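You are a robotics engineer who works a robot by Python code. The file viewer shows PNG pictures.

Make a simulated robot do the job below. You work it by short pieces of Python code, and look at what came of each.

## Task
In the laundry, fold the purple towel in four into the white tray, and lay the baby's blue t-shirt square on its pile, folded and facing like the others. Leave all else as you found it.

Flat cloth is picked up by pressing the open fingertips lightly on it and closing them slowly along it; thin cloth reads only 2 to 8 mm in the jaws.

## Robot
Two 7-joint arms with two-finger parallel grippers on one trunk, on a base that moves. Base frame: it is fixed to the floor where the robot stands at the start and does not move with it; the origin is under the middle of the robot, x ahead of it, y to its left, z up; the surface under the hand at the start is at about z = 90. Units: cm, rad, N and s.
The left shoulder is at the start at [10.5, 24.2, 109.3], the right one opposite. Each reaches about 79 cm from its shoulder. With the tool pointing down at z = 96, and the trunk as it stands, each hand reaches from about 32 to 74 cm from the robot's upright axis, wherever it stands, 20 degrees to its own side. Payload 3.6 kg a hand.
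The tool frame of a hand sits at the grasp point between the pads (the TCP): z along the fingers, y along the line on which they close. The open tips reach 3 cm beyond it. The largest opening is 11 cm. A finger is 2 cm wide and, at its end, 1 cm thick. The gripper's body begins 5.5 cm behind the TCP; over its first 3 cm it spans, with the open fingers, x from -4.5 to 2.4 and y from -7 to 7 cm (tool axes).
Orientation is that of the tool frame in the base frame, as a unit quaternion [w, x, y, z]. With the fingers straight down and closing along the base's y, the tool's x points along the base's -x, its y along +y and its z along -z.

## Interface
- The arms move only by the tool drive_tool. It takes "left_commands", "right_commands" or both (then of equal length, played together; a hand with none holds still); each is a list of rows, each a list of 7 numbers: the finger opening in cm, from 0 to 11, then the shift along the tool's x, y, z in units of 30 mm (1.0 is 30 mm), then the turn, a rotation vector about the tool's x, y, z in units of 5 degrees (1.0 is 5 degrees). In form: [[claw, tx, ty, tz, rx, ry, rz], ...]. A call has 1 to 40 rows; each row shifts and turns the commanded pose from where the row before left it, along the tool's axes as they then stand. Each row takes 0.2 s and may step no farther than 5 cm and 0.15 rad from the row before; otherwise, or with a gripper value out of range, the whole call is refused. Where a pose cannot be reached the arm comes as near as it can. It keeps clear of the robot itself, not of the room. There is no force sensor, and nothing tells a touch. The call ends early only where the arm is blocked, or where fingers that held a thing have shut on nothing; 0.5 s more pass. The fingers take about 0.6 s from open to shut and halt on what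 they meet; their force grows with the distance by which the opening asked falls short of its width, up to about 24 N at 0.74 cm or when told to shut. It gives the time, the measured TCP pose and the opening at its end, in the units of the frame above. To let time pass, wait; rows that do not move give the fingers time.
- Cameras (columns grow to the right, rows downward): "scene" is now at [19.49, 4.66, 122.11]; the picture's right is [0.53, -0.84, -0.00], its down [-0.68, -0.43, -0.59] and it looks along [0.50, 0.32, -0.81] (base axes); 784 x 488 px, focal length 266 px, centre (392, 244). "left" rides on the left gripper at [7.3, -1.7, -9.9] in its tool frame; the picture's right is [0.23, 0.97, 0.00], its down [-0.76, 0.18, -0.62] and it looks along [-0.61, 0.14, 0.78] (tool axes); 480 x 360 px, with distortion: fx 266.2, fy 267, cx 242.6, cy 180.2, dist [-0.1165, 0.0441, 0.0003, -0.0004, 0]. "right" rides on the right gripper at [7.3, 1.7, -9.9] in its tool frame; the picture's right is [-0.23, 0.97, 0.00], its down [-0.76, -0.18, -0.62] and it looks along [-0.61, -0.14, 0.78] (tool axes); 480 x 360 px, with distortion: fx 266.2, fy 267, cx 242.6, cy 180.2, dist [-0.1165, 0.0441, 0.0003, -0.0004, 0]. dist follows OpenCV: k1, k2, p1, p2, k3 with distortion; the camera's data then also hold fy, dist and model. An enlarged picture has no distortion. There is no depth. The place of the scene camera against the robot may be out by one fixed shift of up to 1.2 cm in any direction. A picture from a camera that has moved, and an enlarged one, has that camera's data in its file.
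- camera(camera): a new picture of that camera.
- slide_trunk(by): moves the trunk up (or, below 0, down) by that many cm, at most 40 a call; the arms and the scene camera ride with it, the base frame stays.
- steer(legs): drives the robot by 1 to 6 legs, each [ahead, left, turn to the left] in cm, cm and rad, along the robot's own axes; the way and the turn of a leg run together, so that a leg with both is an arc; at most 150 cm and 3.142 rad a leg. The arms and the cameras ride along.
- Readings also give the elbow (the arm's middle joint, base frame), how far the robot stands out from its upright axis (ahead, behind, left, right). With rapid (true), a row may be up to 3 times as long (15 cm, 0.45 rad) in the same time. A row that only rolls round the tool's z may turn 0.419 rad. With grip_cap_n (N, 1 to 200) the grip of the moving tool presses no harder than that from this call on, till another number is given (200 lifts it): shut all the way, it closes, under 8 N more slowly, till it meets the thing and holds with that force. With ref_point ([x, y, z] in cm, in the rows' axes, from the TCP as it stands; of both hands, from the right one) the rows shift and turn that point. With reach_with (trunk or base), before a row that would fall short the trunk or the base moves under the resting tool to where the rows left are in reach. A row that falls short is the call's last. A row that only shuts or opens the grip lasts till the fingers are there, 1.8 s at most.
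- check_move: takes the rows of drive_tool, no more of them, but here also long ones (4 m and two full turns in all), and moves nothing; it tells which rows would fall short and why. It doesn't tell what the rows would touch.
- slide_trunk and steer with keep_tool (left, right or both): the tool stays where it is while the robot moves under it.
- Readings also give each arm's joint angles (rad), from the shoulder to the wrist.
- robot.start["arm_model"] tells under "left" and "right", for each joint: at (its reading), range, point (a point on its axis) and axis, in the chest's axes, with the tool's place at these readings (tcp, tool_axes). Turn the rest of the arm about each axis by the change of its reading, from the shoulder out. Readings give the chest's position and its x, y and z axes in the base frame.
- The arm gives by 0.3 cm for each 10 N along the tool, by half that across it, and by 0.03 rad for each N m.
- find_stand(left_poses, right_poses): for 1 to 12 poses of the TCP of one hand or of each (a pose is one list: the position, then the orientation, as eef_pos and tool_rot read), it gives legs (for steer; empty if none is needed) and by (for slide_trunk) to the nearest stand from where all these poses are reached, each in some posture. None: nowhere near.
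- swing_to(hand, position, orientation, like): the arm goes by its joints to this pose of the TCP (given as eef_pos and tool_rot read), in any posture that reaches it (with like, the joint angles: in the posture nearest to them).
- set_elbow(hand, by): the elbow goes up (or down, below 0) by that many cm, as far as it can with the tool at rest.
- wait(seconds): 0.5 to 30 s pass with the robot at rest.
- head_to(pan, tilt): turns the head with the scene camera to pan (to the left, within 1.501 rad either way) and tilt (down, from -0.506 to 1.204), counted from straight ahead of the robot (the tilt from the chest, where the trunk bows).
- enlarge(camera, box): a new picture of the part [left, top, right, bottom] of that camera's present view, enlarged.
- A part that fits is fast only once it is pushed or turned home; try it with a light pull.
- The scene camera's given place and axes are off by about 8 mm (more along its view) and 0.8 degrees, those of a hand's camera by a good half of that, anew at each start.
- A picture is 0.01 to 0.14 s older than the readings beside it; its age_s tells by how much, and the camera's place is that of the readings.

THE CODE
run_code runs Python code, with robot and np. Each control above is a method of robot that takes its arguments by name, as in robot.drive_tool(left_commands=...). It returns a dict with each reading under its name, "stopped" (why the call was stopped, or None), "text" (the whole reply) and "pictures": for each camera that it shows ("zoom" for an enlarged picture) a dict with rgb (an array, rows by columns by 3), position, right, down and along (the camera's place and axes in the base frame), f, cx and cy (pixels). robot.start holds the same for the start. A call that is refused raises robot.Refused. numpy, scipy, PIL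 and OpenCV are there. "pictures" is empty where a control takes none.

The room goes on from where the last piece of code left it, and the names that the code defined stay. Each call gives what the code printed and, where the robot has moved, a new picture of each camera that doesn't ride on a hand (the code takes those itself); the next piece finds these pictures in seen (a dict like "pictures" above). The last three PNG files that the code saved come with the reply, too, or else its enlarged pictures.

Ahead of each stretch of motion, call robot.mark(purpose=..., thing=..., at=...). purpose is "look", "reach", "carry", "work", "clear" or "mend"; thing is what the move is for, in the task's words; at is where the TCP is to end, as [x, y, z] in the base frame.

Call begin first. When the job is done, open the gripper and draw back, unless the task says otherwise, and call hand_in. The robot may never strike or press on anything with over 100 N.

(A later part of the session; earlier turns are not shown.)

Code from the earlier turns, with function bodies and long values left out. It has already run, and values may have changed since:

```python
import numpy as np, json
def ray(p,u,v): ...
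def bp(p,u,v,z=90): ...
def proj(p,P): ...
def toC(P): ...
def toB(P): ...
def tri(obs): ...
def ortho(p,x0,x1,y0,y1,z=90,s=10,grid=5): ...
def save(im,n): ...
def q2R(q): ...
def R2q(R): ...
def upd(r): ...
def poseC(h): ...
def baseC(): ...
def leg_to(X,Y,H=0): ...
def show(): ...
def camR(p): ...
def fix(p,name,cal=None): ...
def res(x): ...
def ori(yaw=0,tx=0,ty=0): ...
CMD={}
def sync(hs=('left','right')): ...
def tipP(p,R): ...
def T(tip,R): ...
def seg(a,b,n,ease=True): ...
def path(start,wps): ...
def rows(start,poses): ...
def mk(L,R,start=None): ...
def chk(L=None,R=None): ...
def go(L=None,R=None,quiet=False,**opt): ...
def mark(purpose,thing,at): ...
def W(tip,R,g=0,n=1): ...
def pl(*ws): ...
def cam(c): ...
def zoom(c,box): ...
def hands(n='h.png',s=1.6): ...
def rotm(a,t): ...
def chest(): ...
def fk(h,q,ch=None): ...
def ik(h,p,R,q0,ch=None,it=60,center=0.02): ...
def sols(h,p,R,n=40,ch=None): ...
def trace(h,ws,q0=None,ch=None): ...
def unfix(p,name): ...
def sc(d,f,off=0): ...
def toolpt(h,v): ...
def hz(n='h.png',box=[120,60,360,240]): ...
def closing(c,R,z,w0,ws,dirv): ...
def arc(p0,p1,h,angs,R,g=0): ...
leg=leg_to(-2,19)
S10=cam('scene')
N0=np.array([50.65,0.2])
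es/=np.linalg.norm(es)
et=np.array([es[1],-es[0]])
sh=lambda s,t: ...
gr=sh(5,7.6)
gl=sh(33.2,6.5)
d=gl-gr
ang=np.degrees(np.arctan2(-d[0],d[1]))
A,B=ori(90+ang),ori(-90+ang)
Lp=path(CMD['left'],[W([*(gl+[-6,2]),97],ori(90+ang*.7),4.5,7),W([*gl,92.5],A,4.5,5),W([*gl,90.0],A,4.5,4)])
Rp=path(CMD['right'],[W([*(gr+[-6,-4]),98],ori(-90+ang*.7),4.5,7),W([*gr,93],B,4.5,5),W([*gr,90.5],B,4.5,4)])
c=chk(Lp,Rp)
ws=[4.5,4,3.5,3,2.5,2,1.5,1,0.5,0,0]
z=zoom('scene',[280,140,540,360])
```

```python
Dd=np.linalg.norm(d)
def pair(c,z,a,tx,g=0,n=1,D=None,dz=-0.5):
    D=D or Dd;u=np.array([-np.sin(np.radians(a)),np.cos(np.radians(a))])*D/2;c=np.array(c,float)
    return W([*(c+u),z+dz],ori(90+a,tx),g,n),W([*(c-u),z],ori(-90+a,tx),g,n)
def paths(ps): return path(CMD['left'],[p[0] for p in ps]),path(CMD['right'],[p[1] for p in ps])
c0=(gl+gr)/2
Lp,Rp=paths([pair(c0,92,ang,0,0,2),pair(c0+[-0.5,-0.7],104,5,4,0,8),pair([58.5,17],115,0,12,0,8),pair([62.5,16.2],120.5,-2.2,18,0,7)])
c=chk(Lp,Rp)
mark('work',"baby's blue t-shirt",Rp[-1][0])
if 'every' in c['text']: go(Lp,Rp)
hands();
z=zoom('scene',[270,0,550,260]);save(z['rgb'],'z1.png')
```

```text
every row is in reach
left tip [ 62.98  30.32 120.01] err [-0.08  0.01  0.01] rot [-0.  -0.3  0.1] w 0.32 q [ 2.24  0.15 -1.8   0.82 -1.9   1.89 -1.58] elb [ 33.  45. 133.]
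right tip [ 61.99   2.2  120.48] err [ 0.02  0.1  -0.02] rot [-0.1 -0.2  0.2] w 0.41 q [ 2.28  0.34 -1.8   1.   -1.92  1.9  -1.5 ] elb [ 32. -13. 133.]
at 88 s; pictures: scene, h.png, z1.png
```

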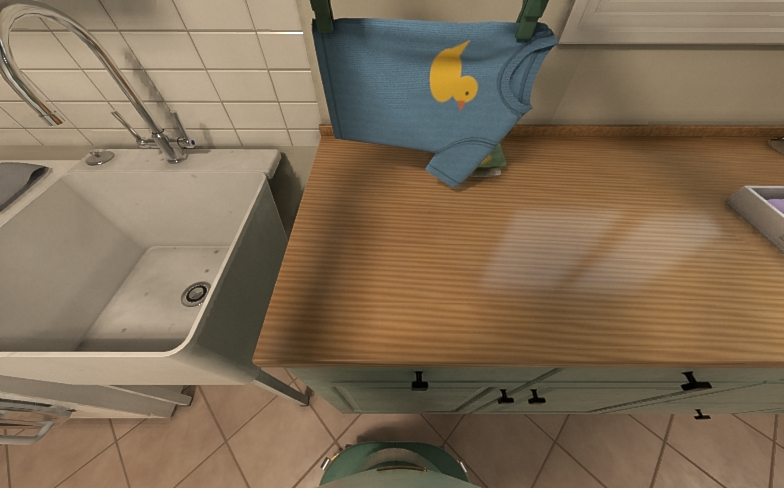

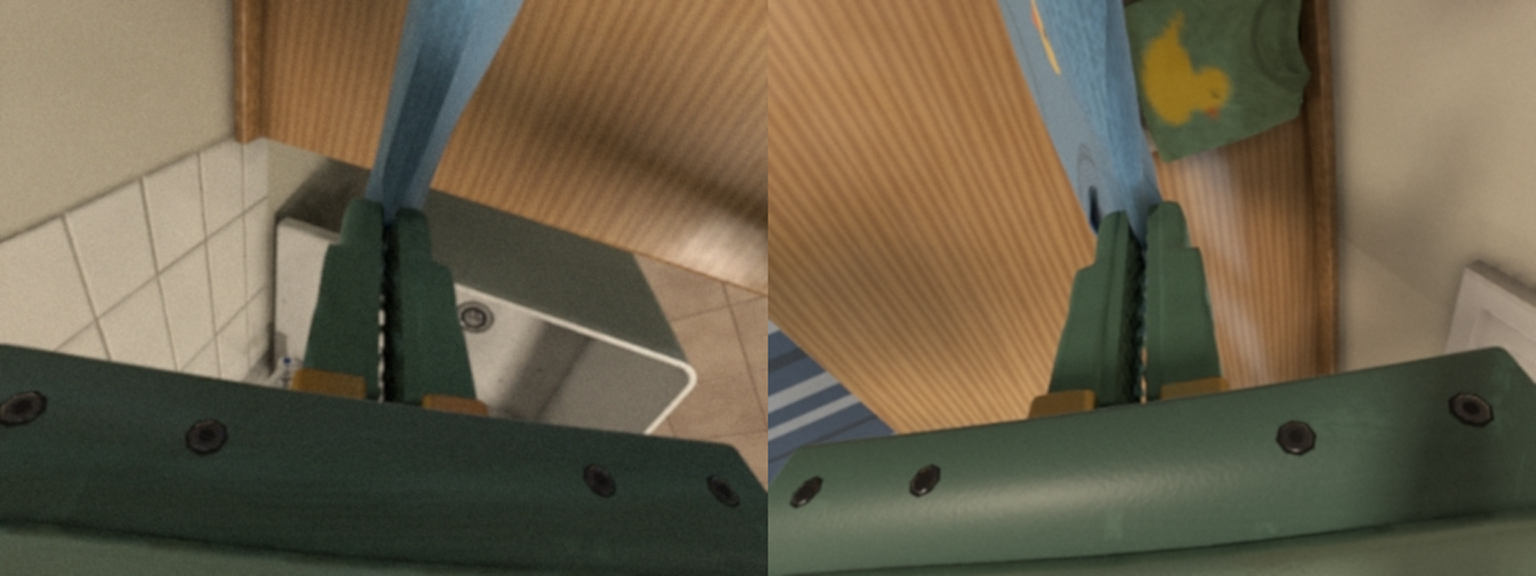

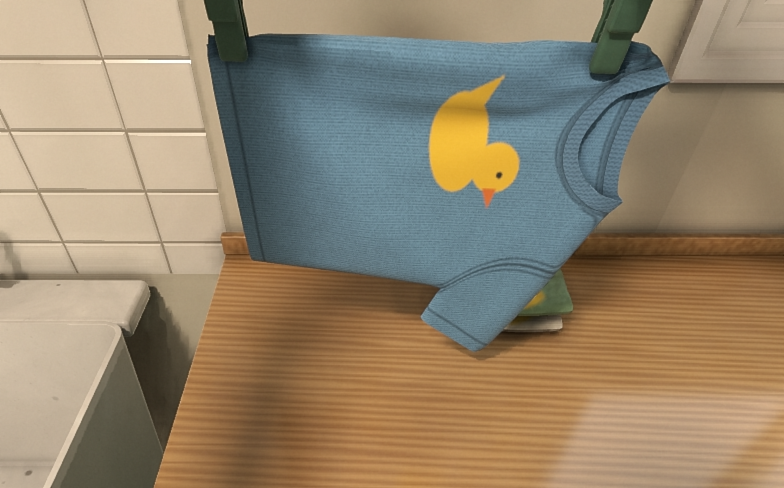

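```python
Lp,Rp=paths([pair([59.5,16.2],117.8,-2.2,18,0,4),pair([52.5,16.2],111.3,-2.2,18,0,5),pair([44.5,16.2],102.8,-2.2,18,0,6),pair([38.5,16.2],95.3,-2.2,18,0,5),pair([36.5,16.2],92.5,-2.2,18,0,4)])
c=chk(Lp,Rp)
mark('work',"baby's blue t-shirt",Rp[-1][0])
if 'every' in c['text']: go(Lp,Rp)
hands();
z=zoom('scene',[270,150,550,370]);save(z['rgb'],'z1.png')
```

```text
every row is in reach
left tip [36.99 30.32 92.06] err [-0.07  0.01  0.06] rot [-0.  -0.3  0.2] w 0.32 q [ 1.88  0.58 -1.92  2.36 -2.48  1.64 -0.26] elb [ 32.  58. 121.]
right tip [36.01  2.21 92.46] err [ 0.05  0.1  -0.04] rot [ 0.  -0.2  0.4] w 0.41 q [ 1.88  0.81 -1.92  2.47 -2.51  1.65 -0.3 ] elb [ 29. -26. 120.]
at 94 s; pictures: scene, h.png, z1.png
```

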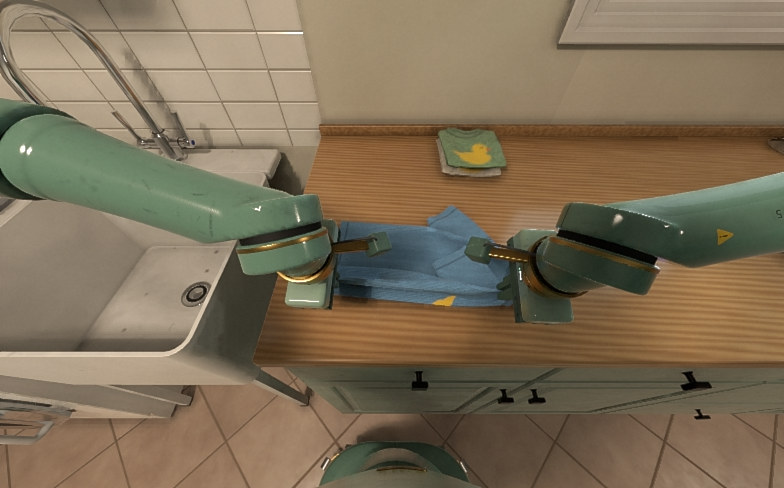

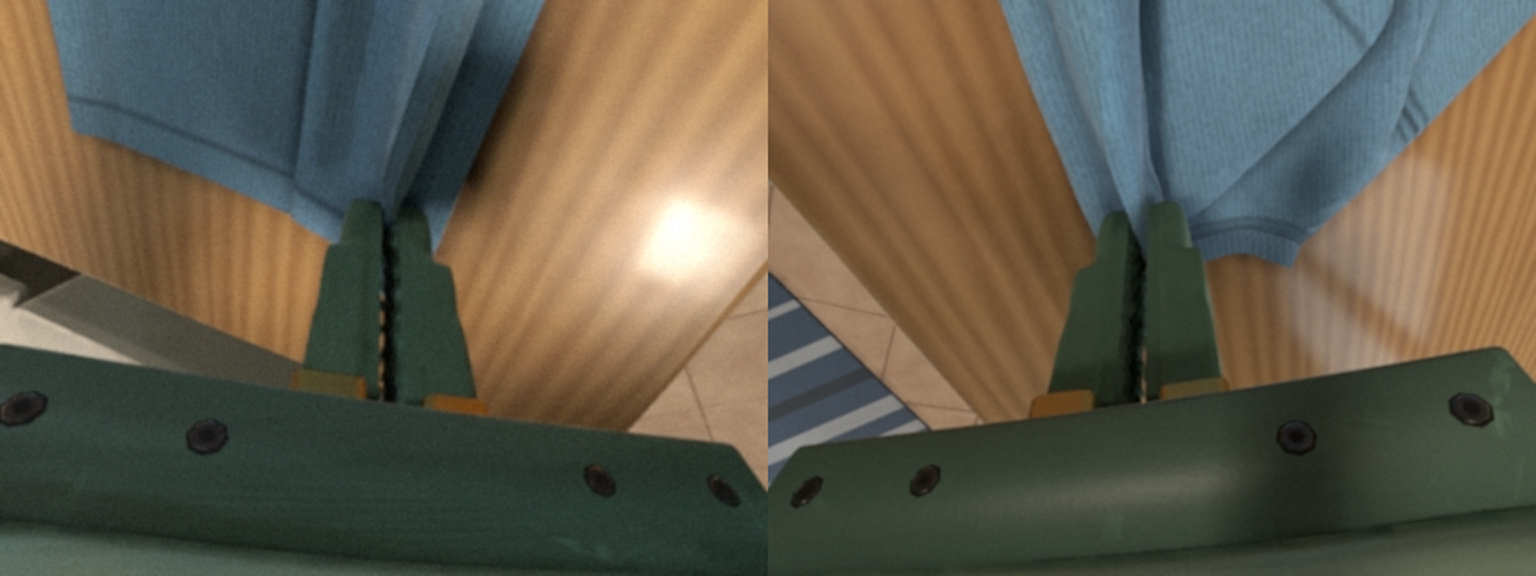

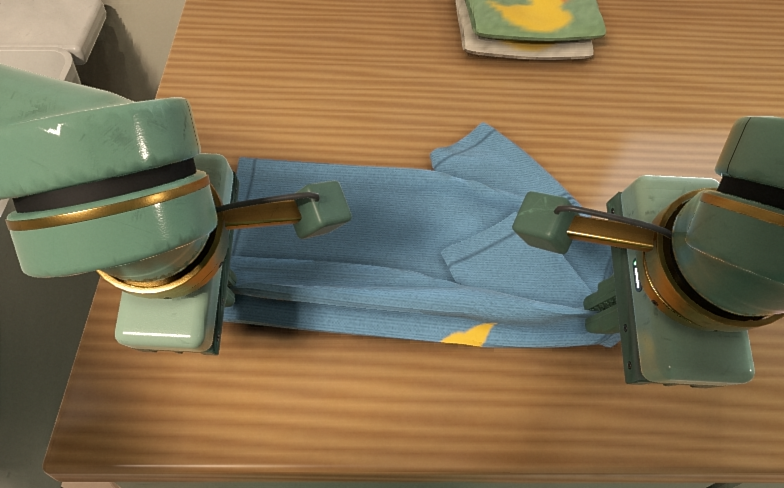

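```python
S11=zoom('scene',[300,180,540,330]);save(S11['rgb'],'z1.png')
save(ortho(S11,26,68,-8,38,z=91.2,s=22),'o1.png')
z=zoom('scene',[410,195,520,285]);save(z['rgb'],'z2.png')
```

```text
at 94 s; pictures: z1.png, o1.png, z2.png
```

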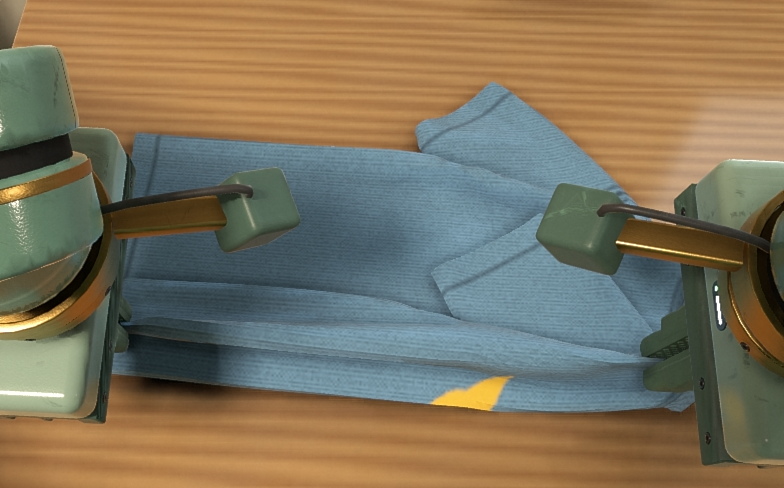

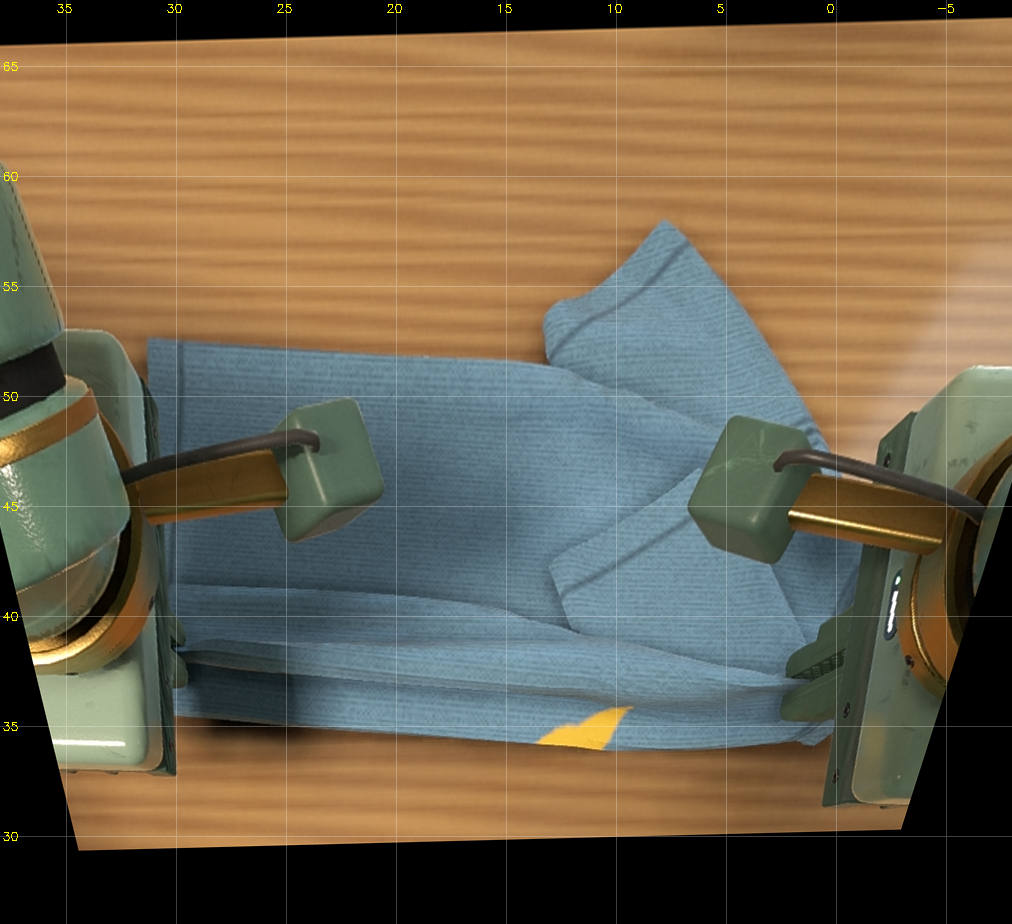

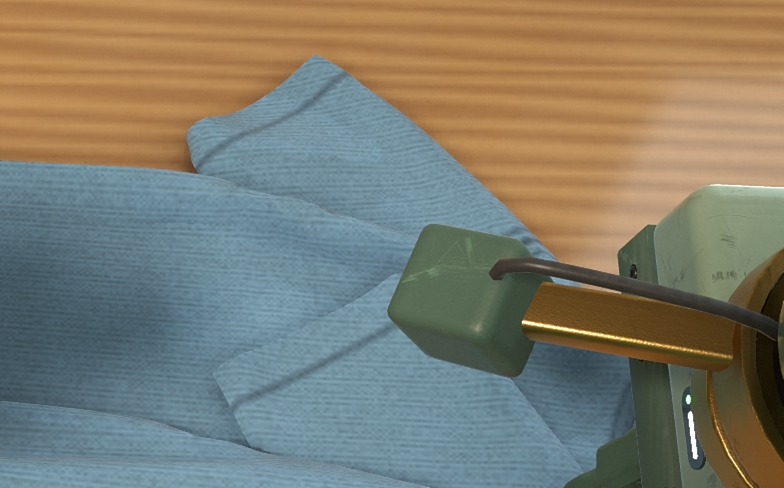

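```python
Lp,Rp=paths([pair([34.3,16.2],93.0,-2.2,13,0,3),pair([32.3,16.2],92.2,-2.2,8,0,4)])
c=chk(Lp,Rp)
mark('work',"baby's blue t-shirt",Rp[-1][0])
if 'every' in c['text']: go(Lp,Rp)
hands();
S11=zoom('scene',[300,190,540,340]);save(S11['rgb'],'z1.png')
save(ortho(S11,26,62,-8,38,z=91.2,s=22),'o1.png')
```

```text
every row is in reach
left tip [32.83 30.31 91.75] err [-0.01  0.03  0.05] rot [-0.3  0.  -0.1] w 0.32 q [ 1.84  0.6  -1.86  2.37 -2.3   1.64 -0.31] elb [ 32.  58. 120.]
right tip [31.83  2.15 92.11] err [ 0.07  0.04 -0.09] rot [ 0.2 -0.   0.1] w 0.41 q [ 1.85  0.83 -1.88  2.49 -2.33  1.66 -0.33] elb [ 29. -26. 120.]
at 96 s; pictures: scene, h.png, z1.png, o1.png
```

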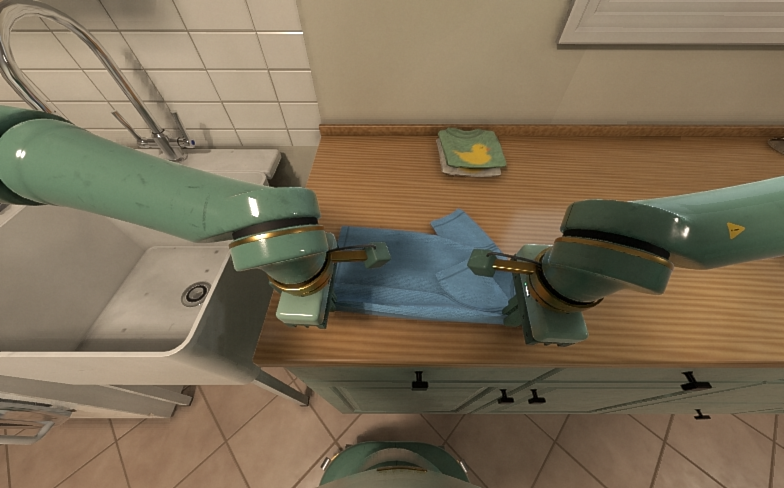

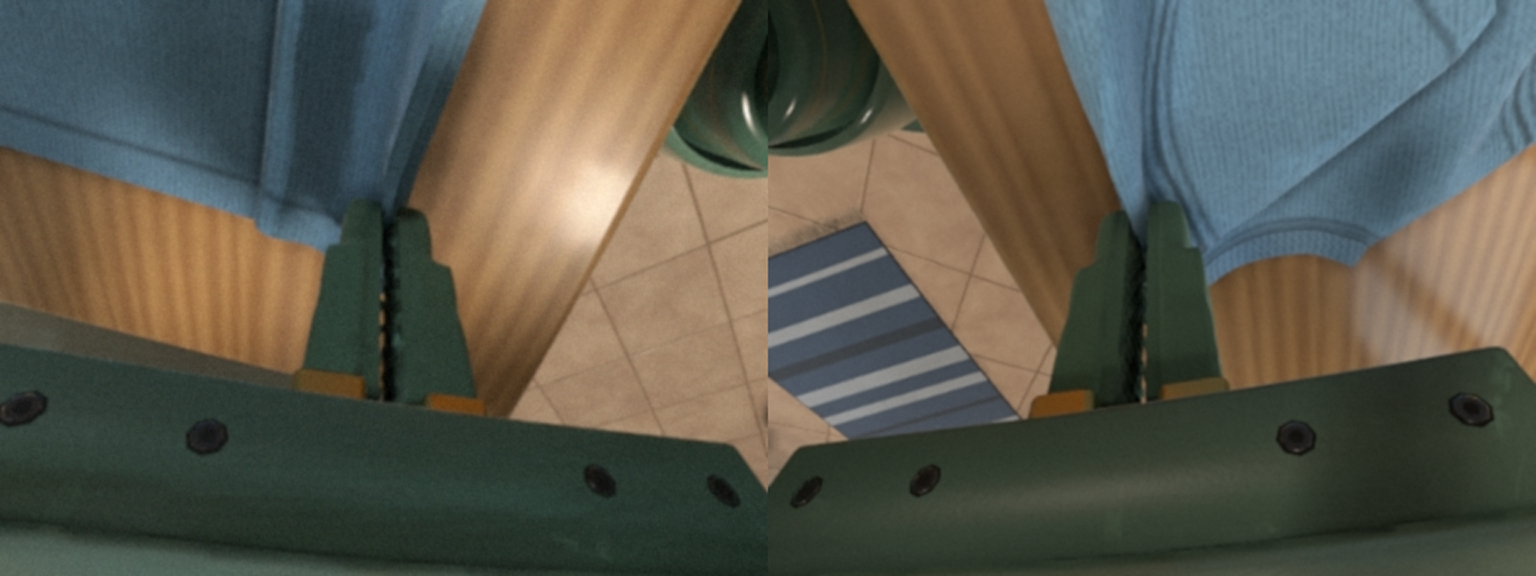

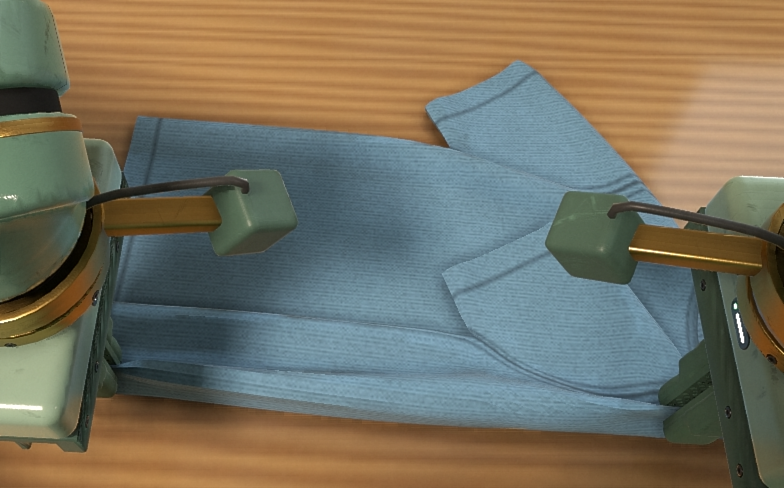

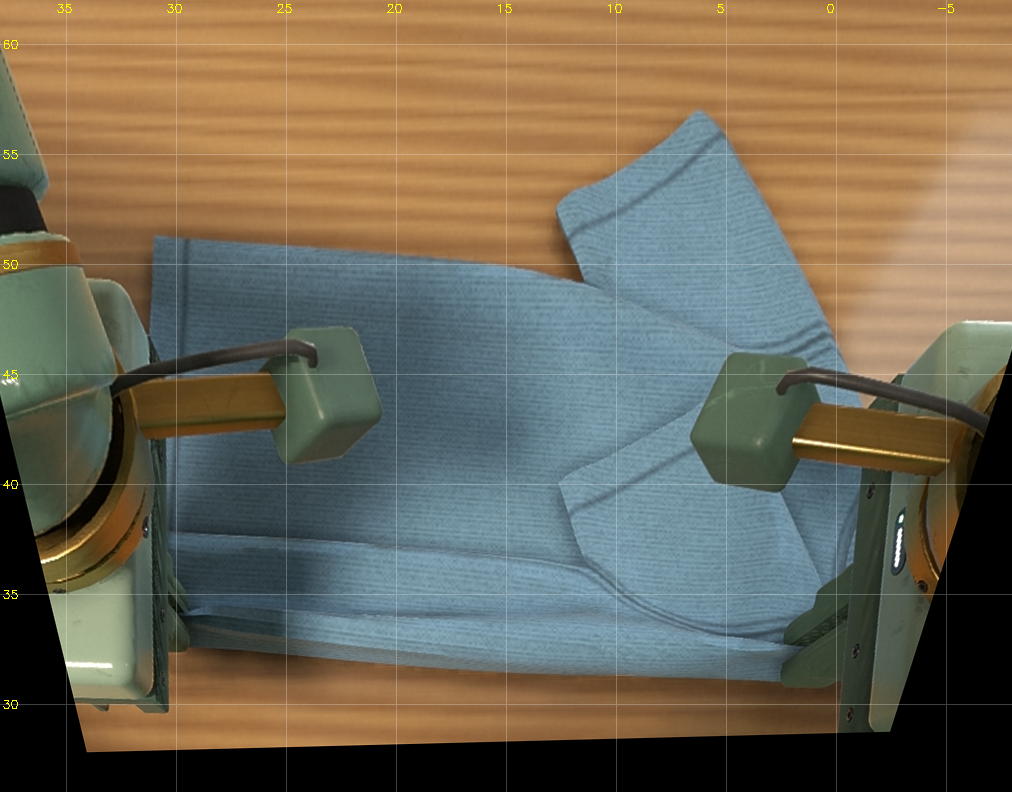

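```python
Lp,Rp=paths([pair([32.0,16.2],92.4,-2.2,7,2.6,4),pair([31.3,16.2],95.5,-2.2,3,3,3),pair([36,16.6],100,-2.2,0,3.2,4,D=30),pair([45,17],101,-2.2,0,3.2,5,D=30)])
c=chk(Lp,Rp)
mark('clear',"baby's blue t-shirt",Rp[-1][0])
if 'every' in c['text']: go(Lp,Rp)
La,Ra=hands();
S12=zoom('scene',[300,190,540,340]);save(S12['rgb'],'z1.png')
save(ortho(S12,26,62,-8,38,z=91.2,s=22),'o1.png')
```

```text
every row is in reach
left tip [ 45.51  32.07 100.58] err [-0.07  0.08  0.08] rot [-0.1 -0.1 -0.1] w 3.01 q [ 2.    0.57 -1.78  1.79 -1.9   1.76 -0.98] elb [ 32.  58. 125.]
right tip [ 44.44   2.05 100.96] err [ 0.02  0.04 -0.04] rot [-0.1 -0.1  0.1] w 3.17 q [ 2.02  0.7  -1.78  1.89 -1.93  1.8  -0.94] elb [ 30. -23. 125.]
at 100 s; pictures: scene, h.png, z1.png, o1.png
```

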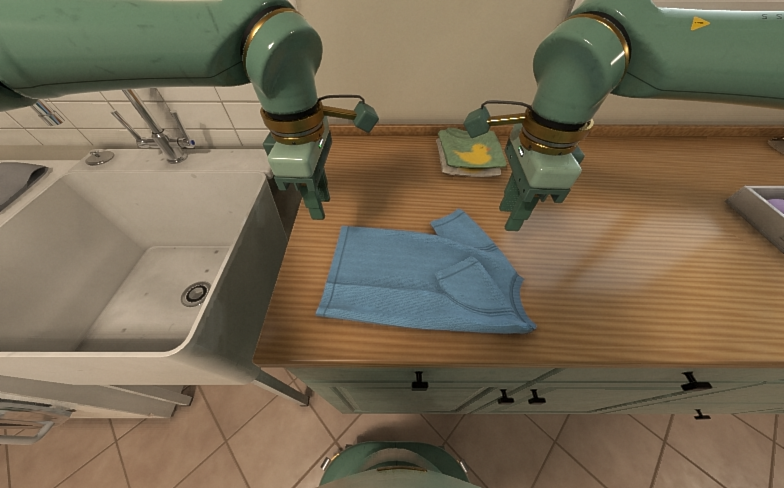

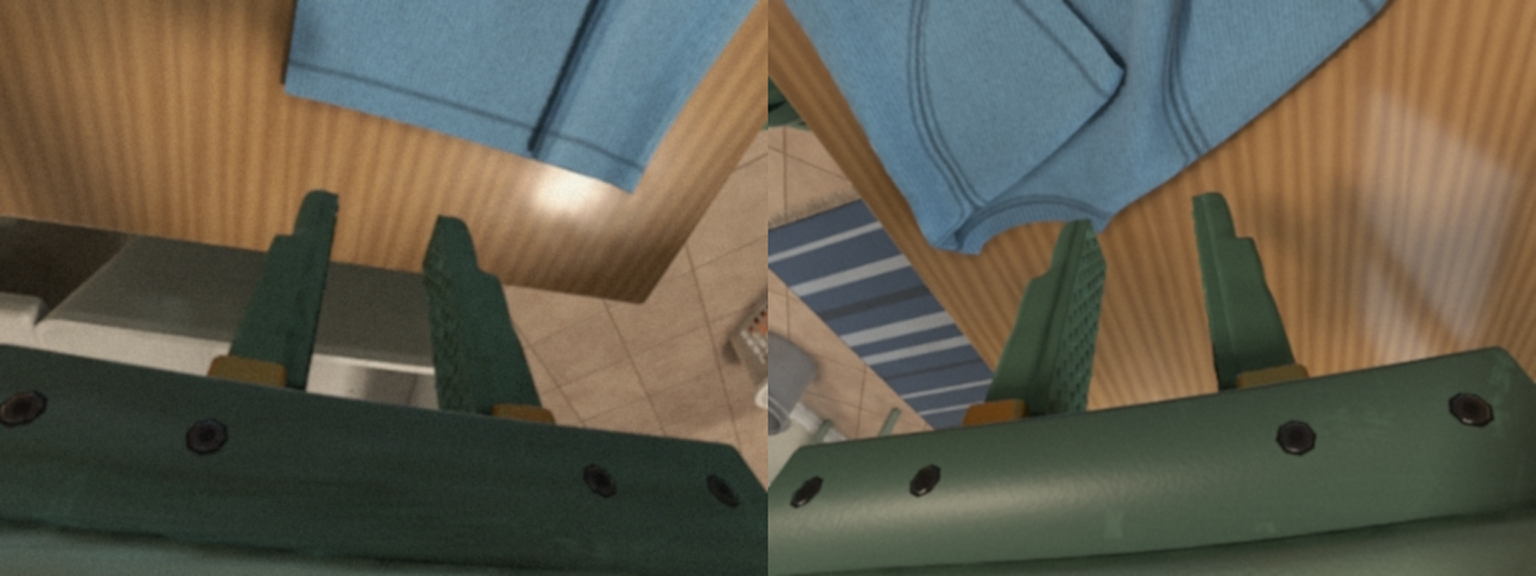

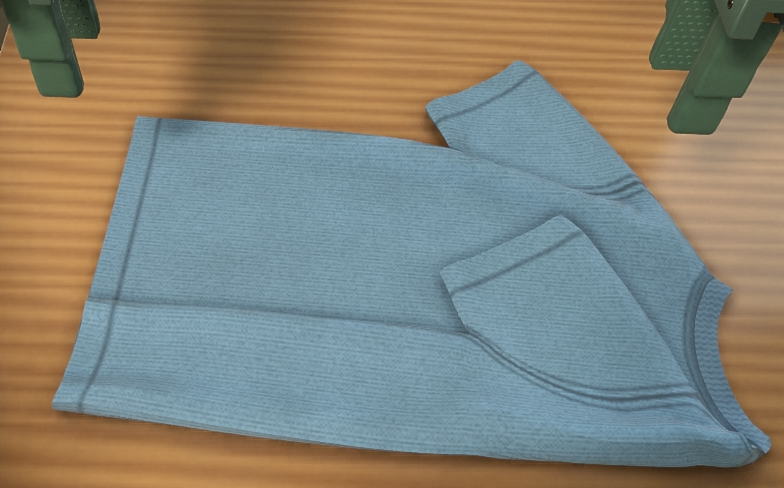

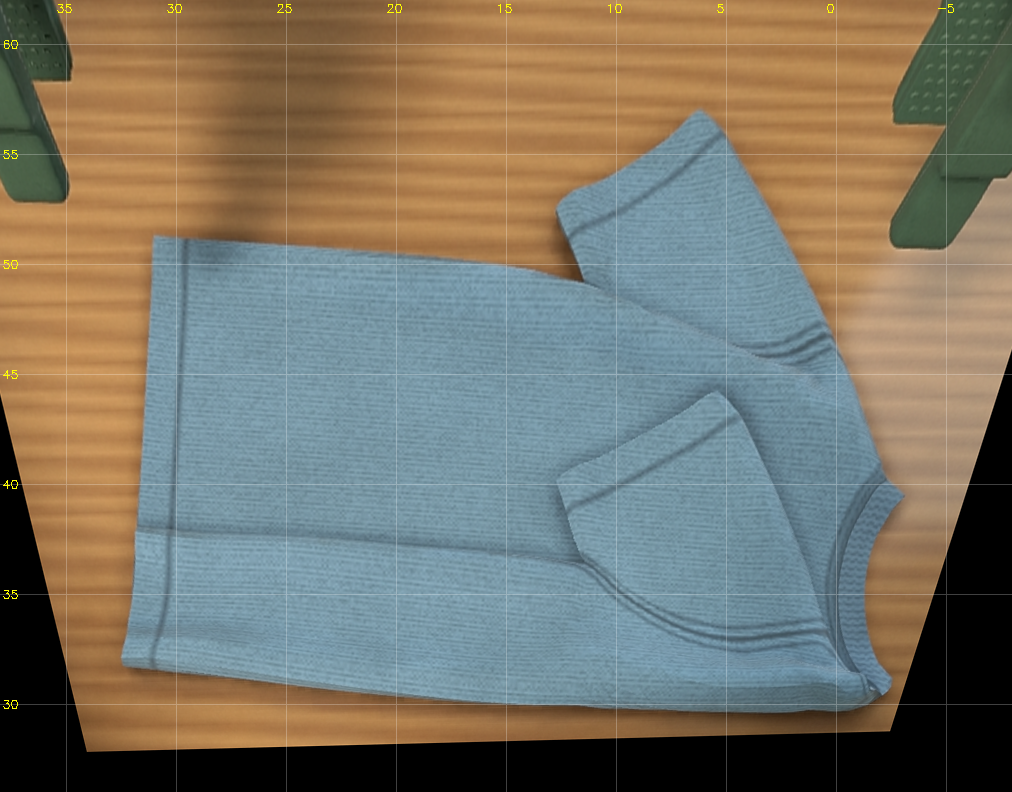

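```python
print('hemF by left cam',toC(bp(La,285/1.6,94/1.6,90.7)).round(1),toC(bp(La,296/1.6,5/1.6,90.7)).round(1),'scene',toC(bp(S12,136,116,90.9)).round(1),toC(bp(S12,518,60,90.9)).round(1),toC(bp(S12,426,104,91.2)).round(1))
A,B=ori(90),ori(-90)
gl=np.array([49.1,28.8]);gr=np.array([54.0,6.8])
Lp=path(CMD['left'],[W([*(gl+[-0.2,0.2]),93.5],A,3.1,5),W([*gl,89.9],A,3.1,5)])
Rp=path(CMD['right'],[W([*(gr+[-0.4,-0.2]),94],B,3.6,5),W([*gr,90.4],B,3.6,5)])
c=chk(Lp,Rp)
mark('reach',"baby's blue t-shirt",Rp[-1][0])
if 'every' in c['text']: go(Lp,Rp)
hz();
```

```text
hemF by left cam [51.2 31.5 90.7] [50.9 27.4 90.7] scene [51.5 31.2 90.9] [57.3  6.1 90.9] [52.8 12.6 91.2]
every row is in reach
left tip [49.06 28.88 90.06] err [-0.04  0.07  0.16] rot [0.1 0.1 0.2] w 3.01 q [ 1.78  0.41 -1.83  1.57 -1.99  1.59 -0.9 ] elb [ 35.  53. 119.]
right tip [54.04  6.85 90.54] err [0.02 0.05 0.14] rot [-0.1 -0.3  0. ] w 3.47 q [ 1.77  0.39 -1.83  1.36 -1.96  1.61 -1.09] elb [ 35. -14. 119.]
at 102 s; pictures: scene, h.png
```

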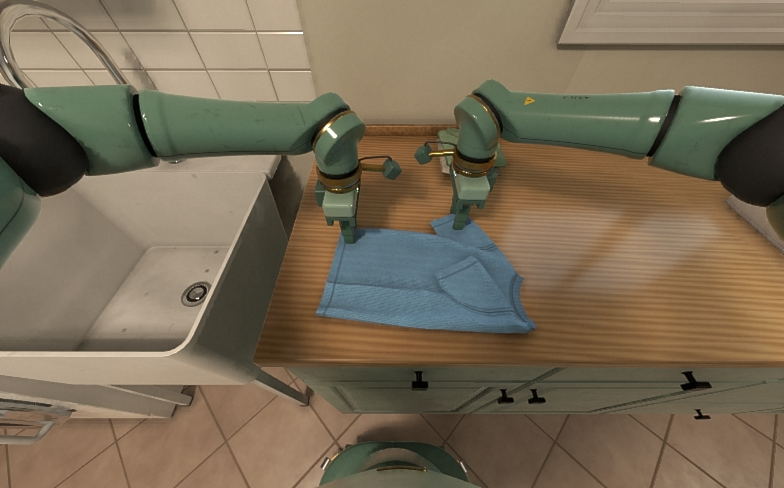

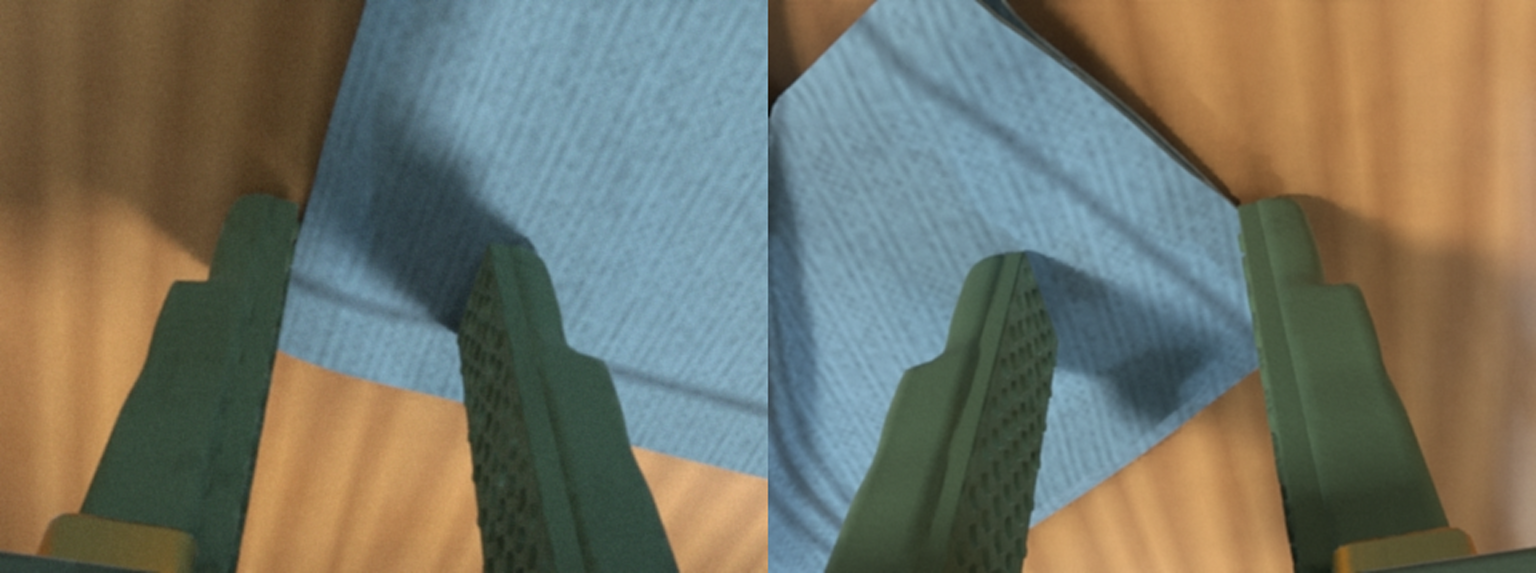

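```python
wl=[2.6,2.1,1.6,1.1,0.6,0,0,0];wr=[3.0,2.5,2,1.5,1,0.5,0,0]
mark('work',"baby's blue t-shirt",T([gr[0]-1.7,gr[1],90.35],B))
go(closing(gl,A,89.85,3.0,wl,[-0.85,0]),closing(gr,B,90.35,3.5,wr,[-0.85,0]))
hz();
S13=zoom('scene',[300,190,540,340]);save(S13['rgb'],'z1.png')
```

```text
left tip [47.86 28.83 90.07] err [0.02 0.03 0.22] rot [ 0.  -0.3  0. ] w 0.32 q [ 1.78  0.43 -1.83  1.63 -2.    1.59 -0.86] elb [ 34.  54. 119.]
right tip [52.63  6.88 90.51] err [0.1  0.07 0.16] rot [ 0.1 -0.5 -0.1] w 0.48 q [ 1.78  0.43 -1.82  1.45 -1.98  1.6  -1.03] elb [ 35. -16. 119.]
at 104 s; pictures: scene, h.png, z1.png
```

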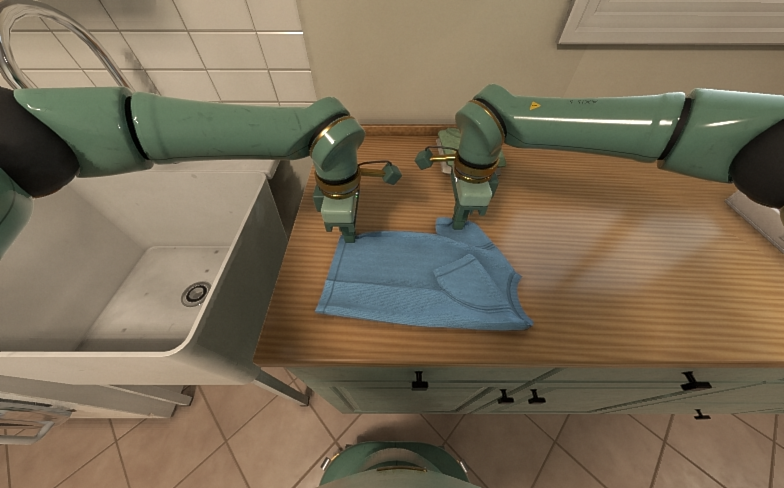

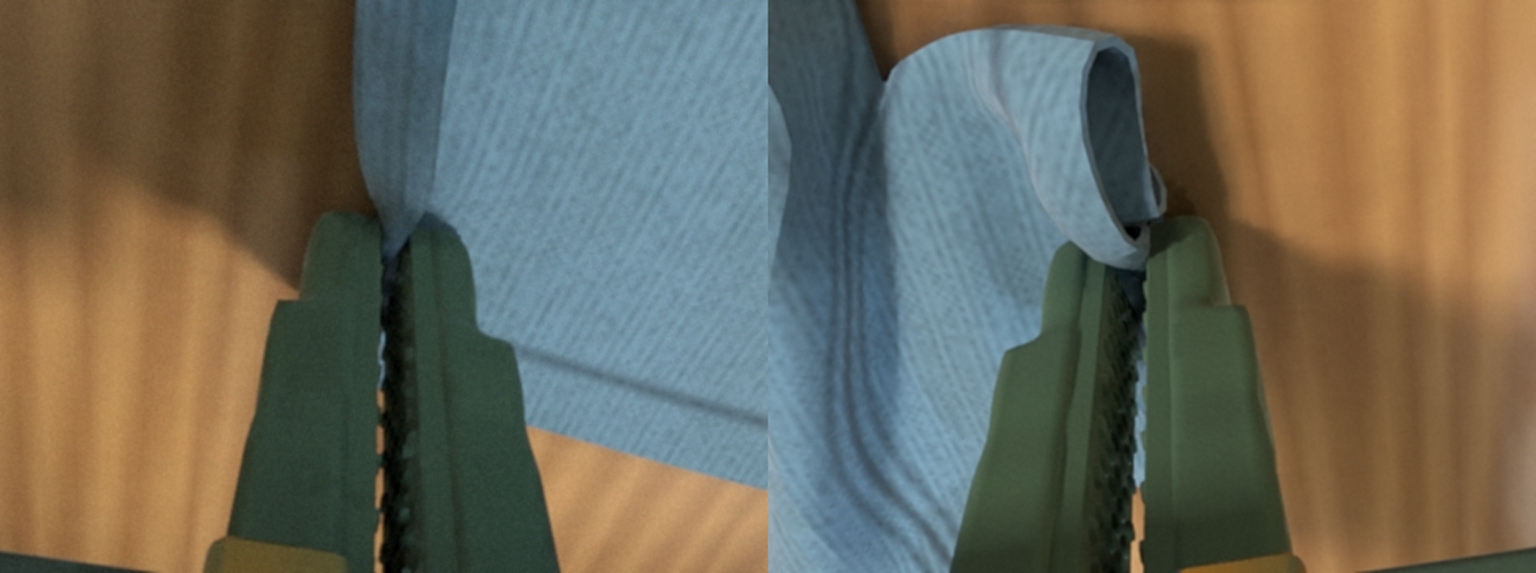

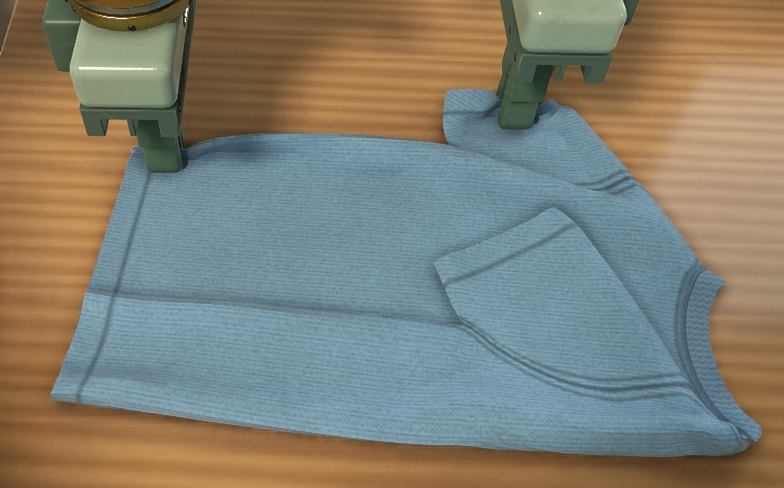

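```python
aL=([47.85,28.8,90.1],[41.3,29.1,91.5]);aR=([52.5,6.8,90.6],[35.7,7.0,92.7])
angs=[5,15,28,42,56,70,84,98,112,126,138,148]
tl=np.linspace(0,1,len(angs))
Lp=arc(*aL,3.2,angs,[ori(90,22*t) for t in tl]);Rp=arc(*aR,7.8,angs,[ori(-90,15*t) for t in tl])
c=chk(Lp,Rp)
mark('work',"baby's blue t-shirt",Rp[-1][0])
if 'every' in c['text']: go(Lp,Rp)
hands();
S13=zoom('scene',[300,190,540,340]);save(S13['rgb'],'z1.png')
save(ortho(S13,26,58,-8,38,z=91.2,s=22),'o1.png')
```

```text
every row is in reach
left tip [41.84 29.09 93.17] err [0.04 0.03 0.08] rot [-0.3  0.   0. ] w 0.32 q [ 1.89  0.55 -1.9   2.22 -2.48  1.6  -0.3 ] elb [ 33.  57. 122.]
right tip [36.99  7.03 96.64] err [ 0.01  0.04 -0.03] rot [ 0.1 -0.  -0.1] w 0.46 q [ 1.95  0.64 -1.8   2.35 -2.28  1.7  -0.35] elb [ 32. -21. 123.]
at 107 s; pictures: scene, h.png, z1.png, o1.png
```

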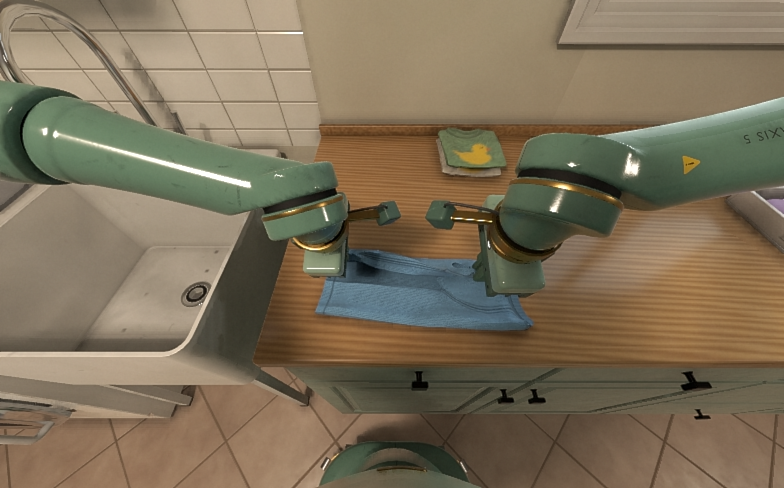

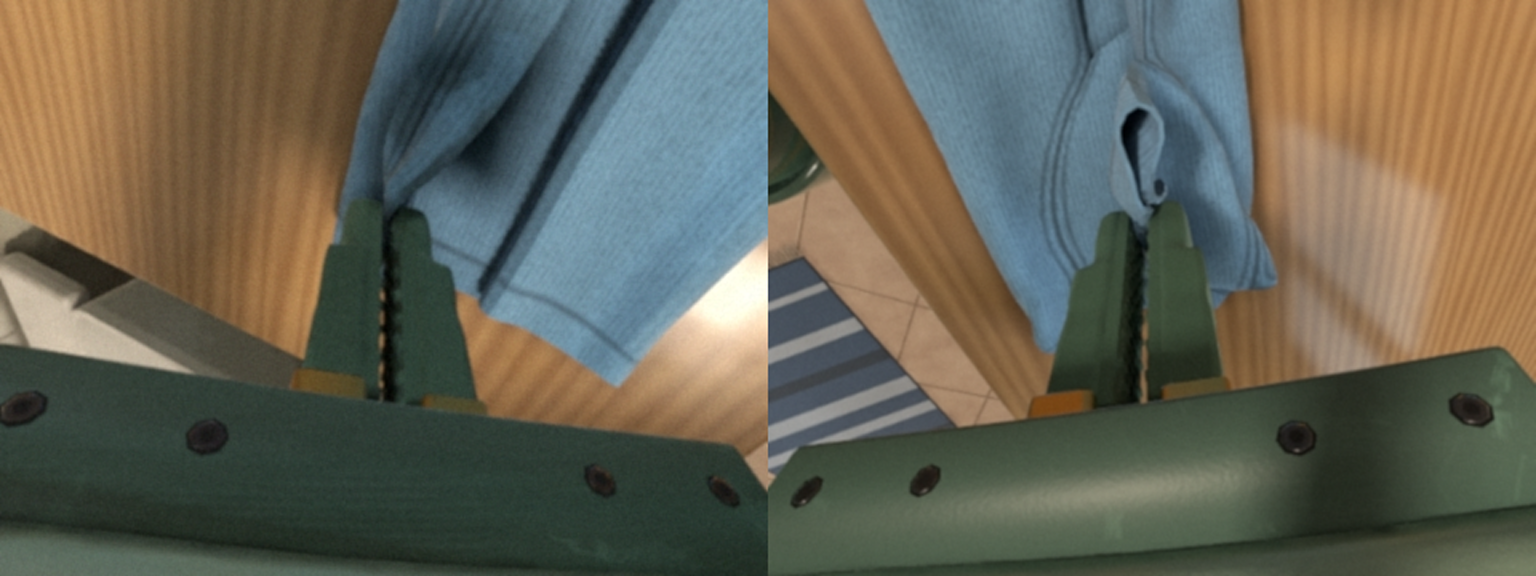

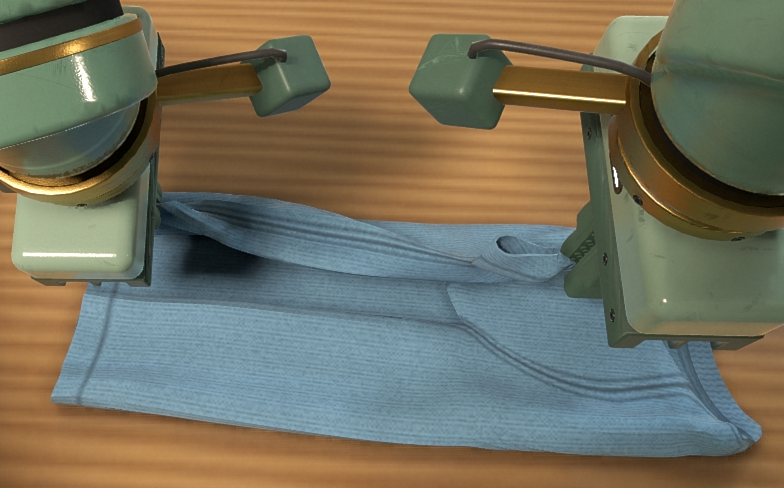

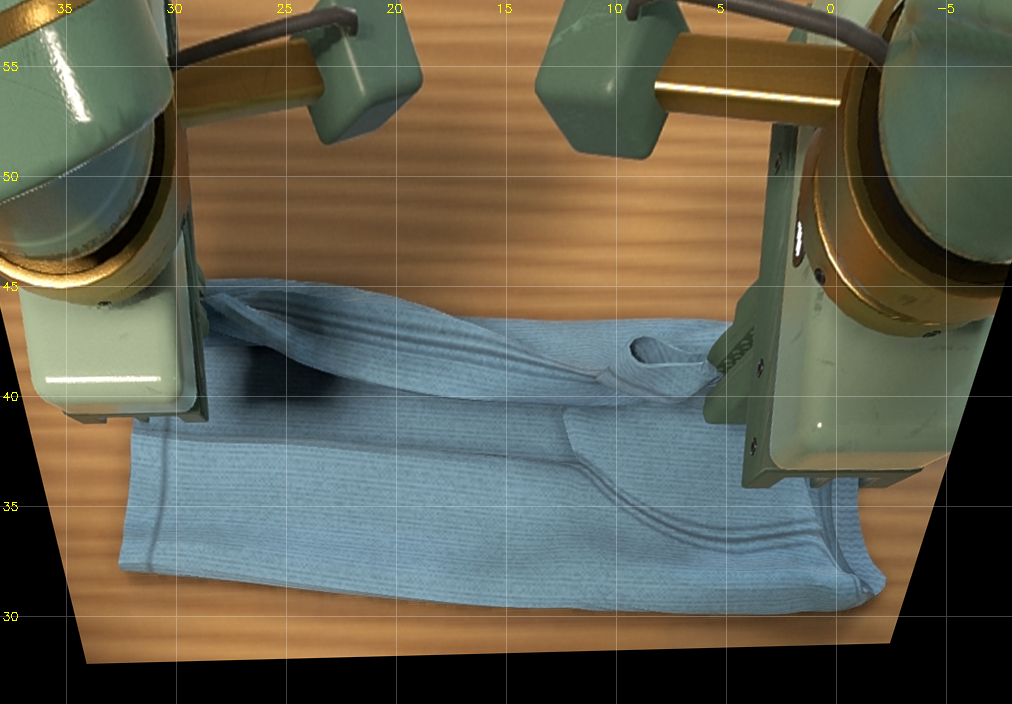

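```python
Lp=path(CMD['left'],[W([41.7,29.1,92.8],ori(90,24),0,3),W([41.2,29.1,91.7],ori(90,26),0,4)])
Rp=path(CMD['right'],[W([38.6,7,96.6],ori(-90,17),0,3),W([37.6,7,93.2],ori(-90,20),0,4)])
c=chk(Lp,Rp)
mark('work',"baby's blue t-shirt",Rp[-1][0])
if 'every' in c['text']: go(Lp,Rp)
La,Ra=hands();
S13=zoom('scene',[300,190,540,340]);save(S13['rgb'],'z1.png')
save(ortho(S13,26,58,-8,38,z=91.4,s=22),'o1.png')
```

```text
every row is in reach
left tip [41.21 29.14 91.82] err [0.02 0.05 0.12] rot [-0.3  0.1 -0. ] w 0.32 q [ 1.87  0.53 -1.95  2.28 -2.62  1.62 -0.2 ] elb [ 33.  57. 121.]
right tip [37.6   7.02 93.16] err [-0.01  0.02 -0.05] rot [ 0.  -0.3 -0.1] w 0.46 q [ 1.89  0.61 -1.9   2.38 -2.5   1.68 -0.23] elb [ 33. -21. 121.]
at 109 s; pictures: scene, h.png, z1.png, o1.png
```

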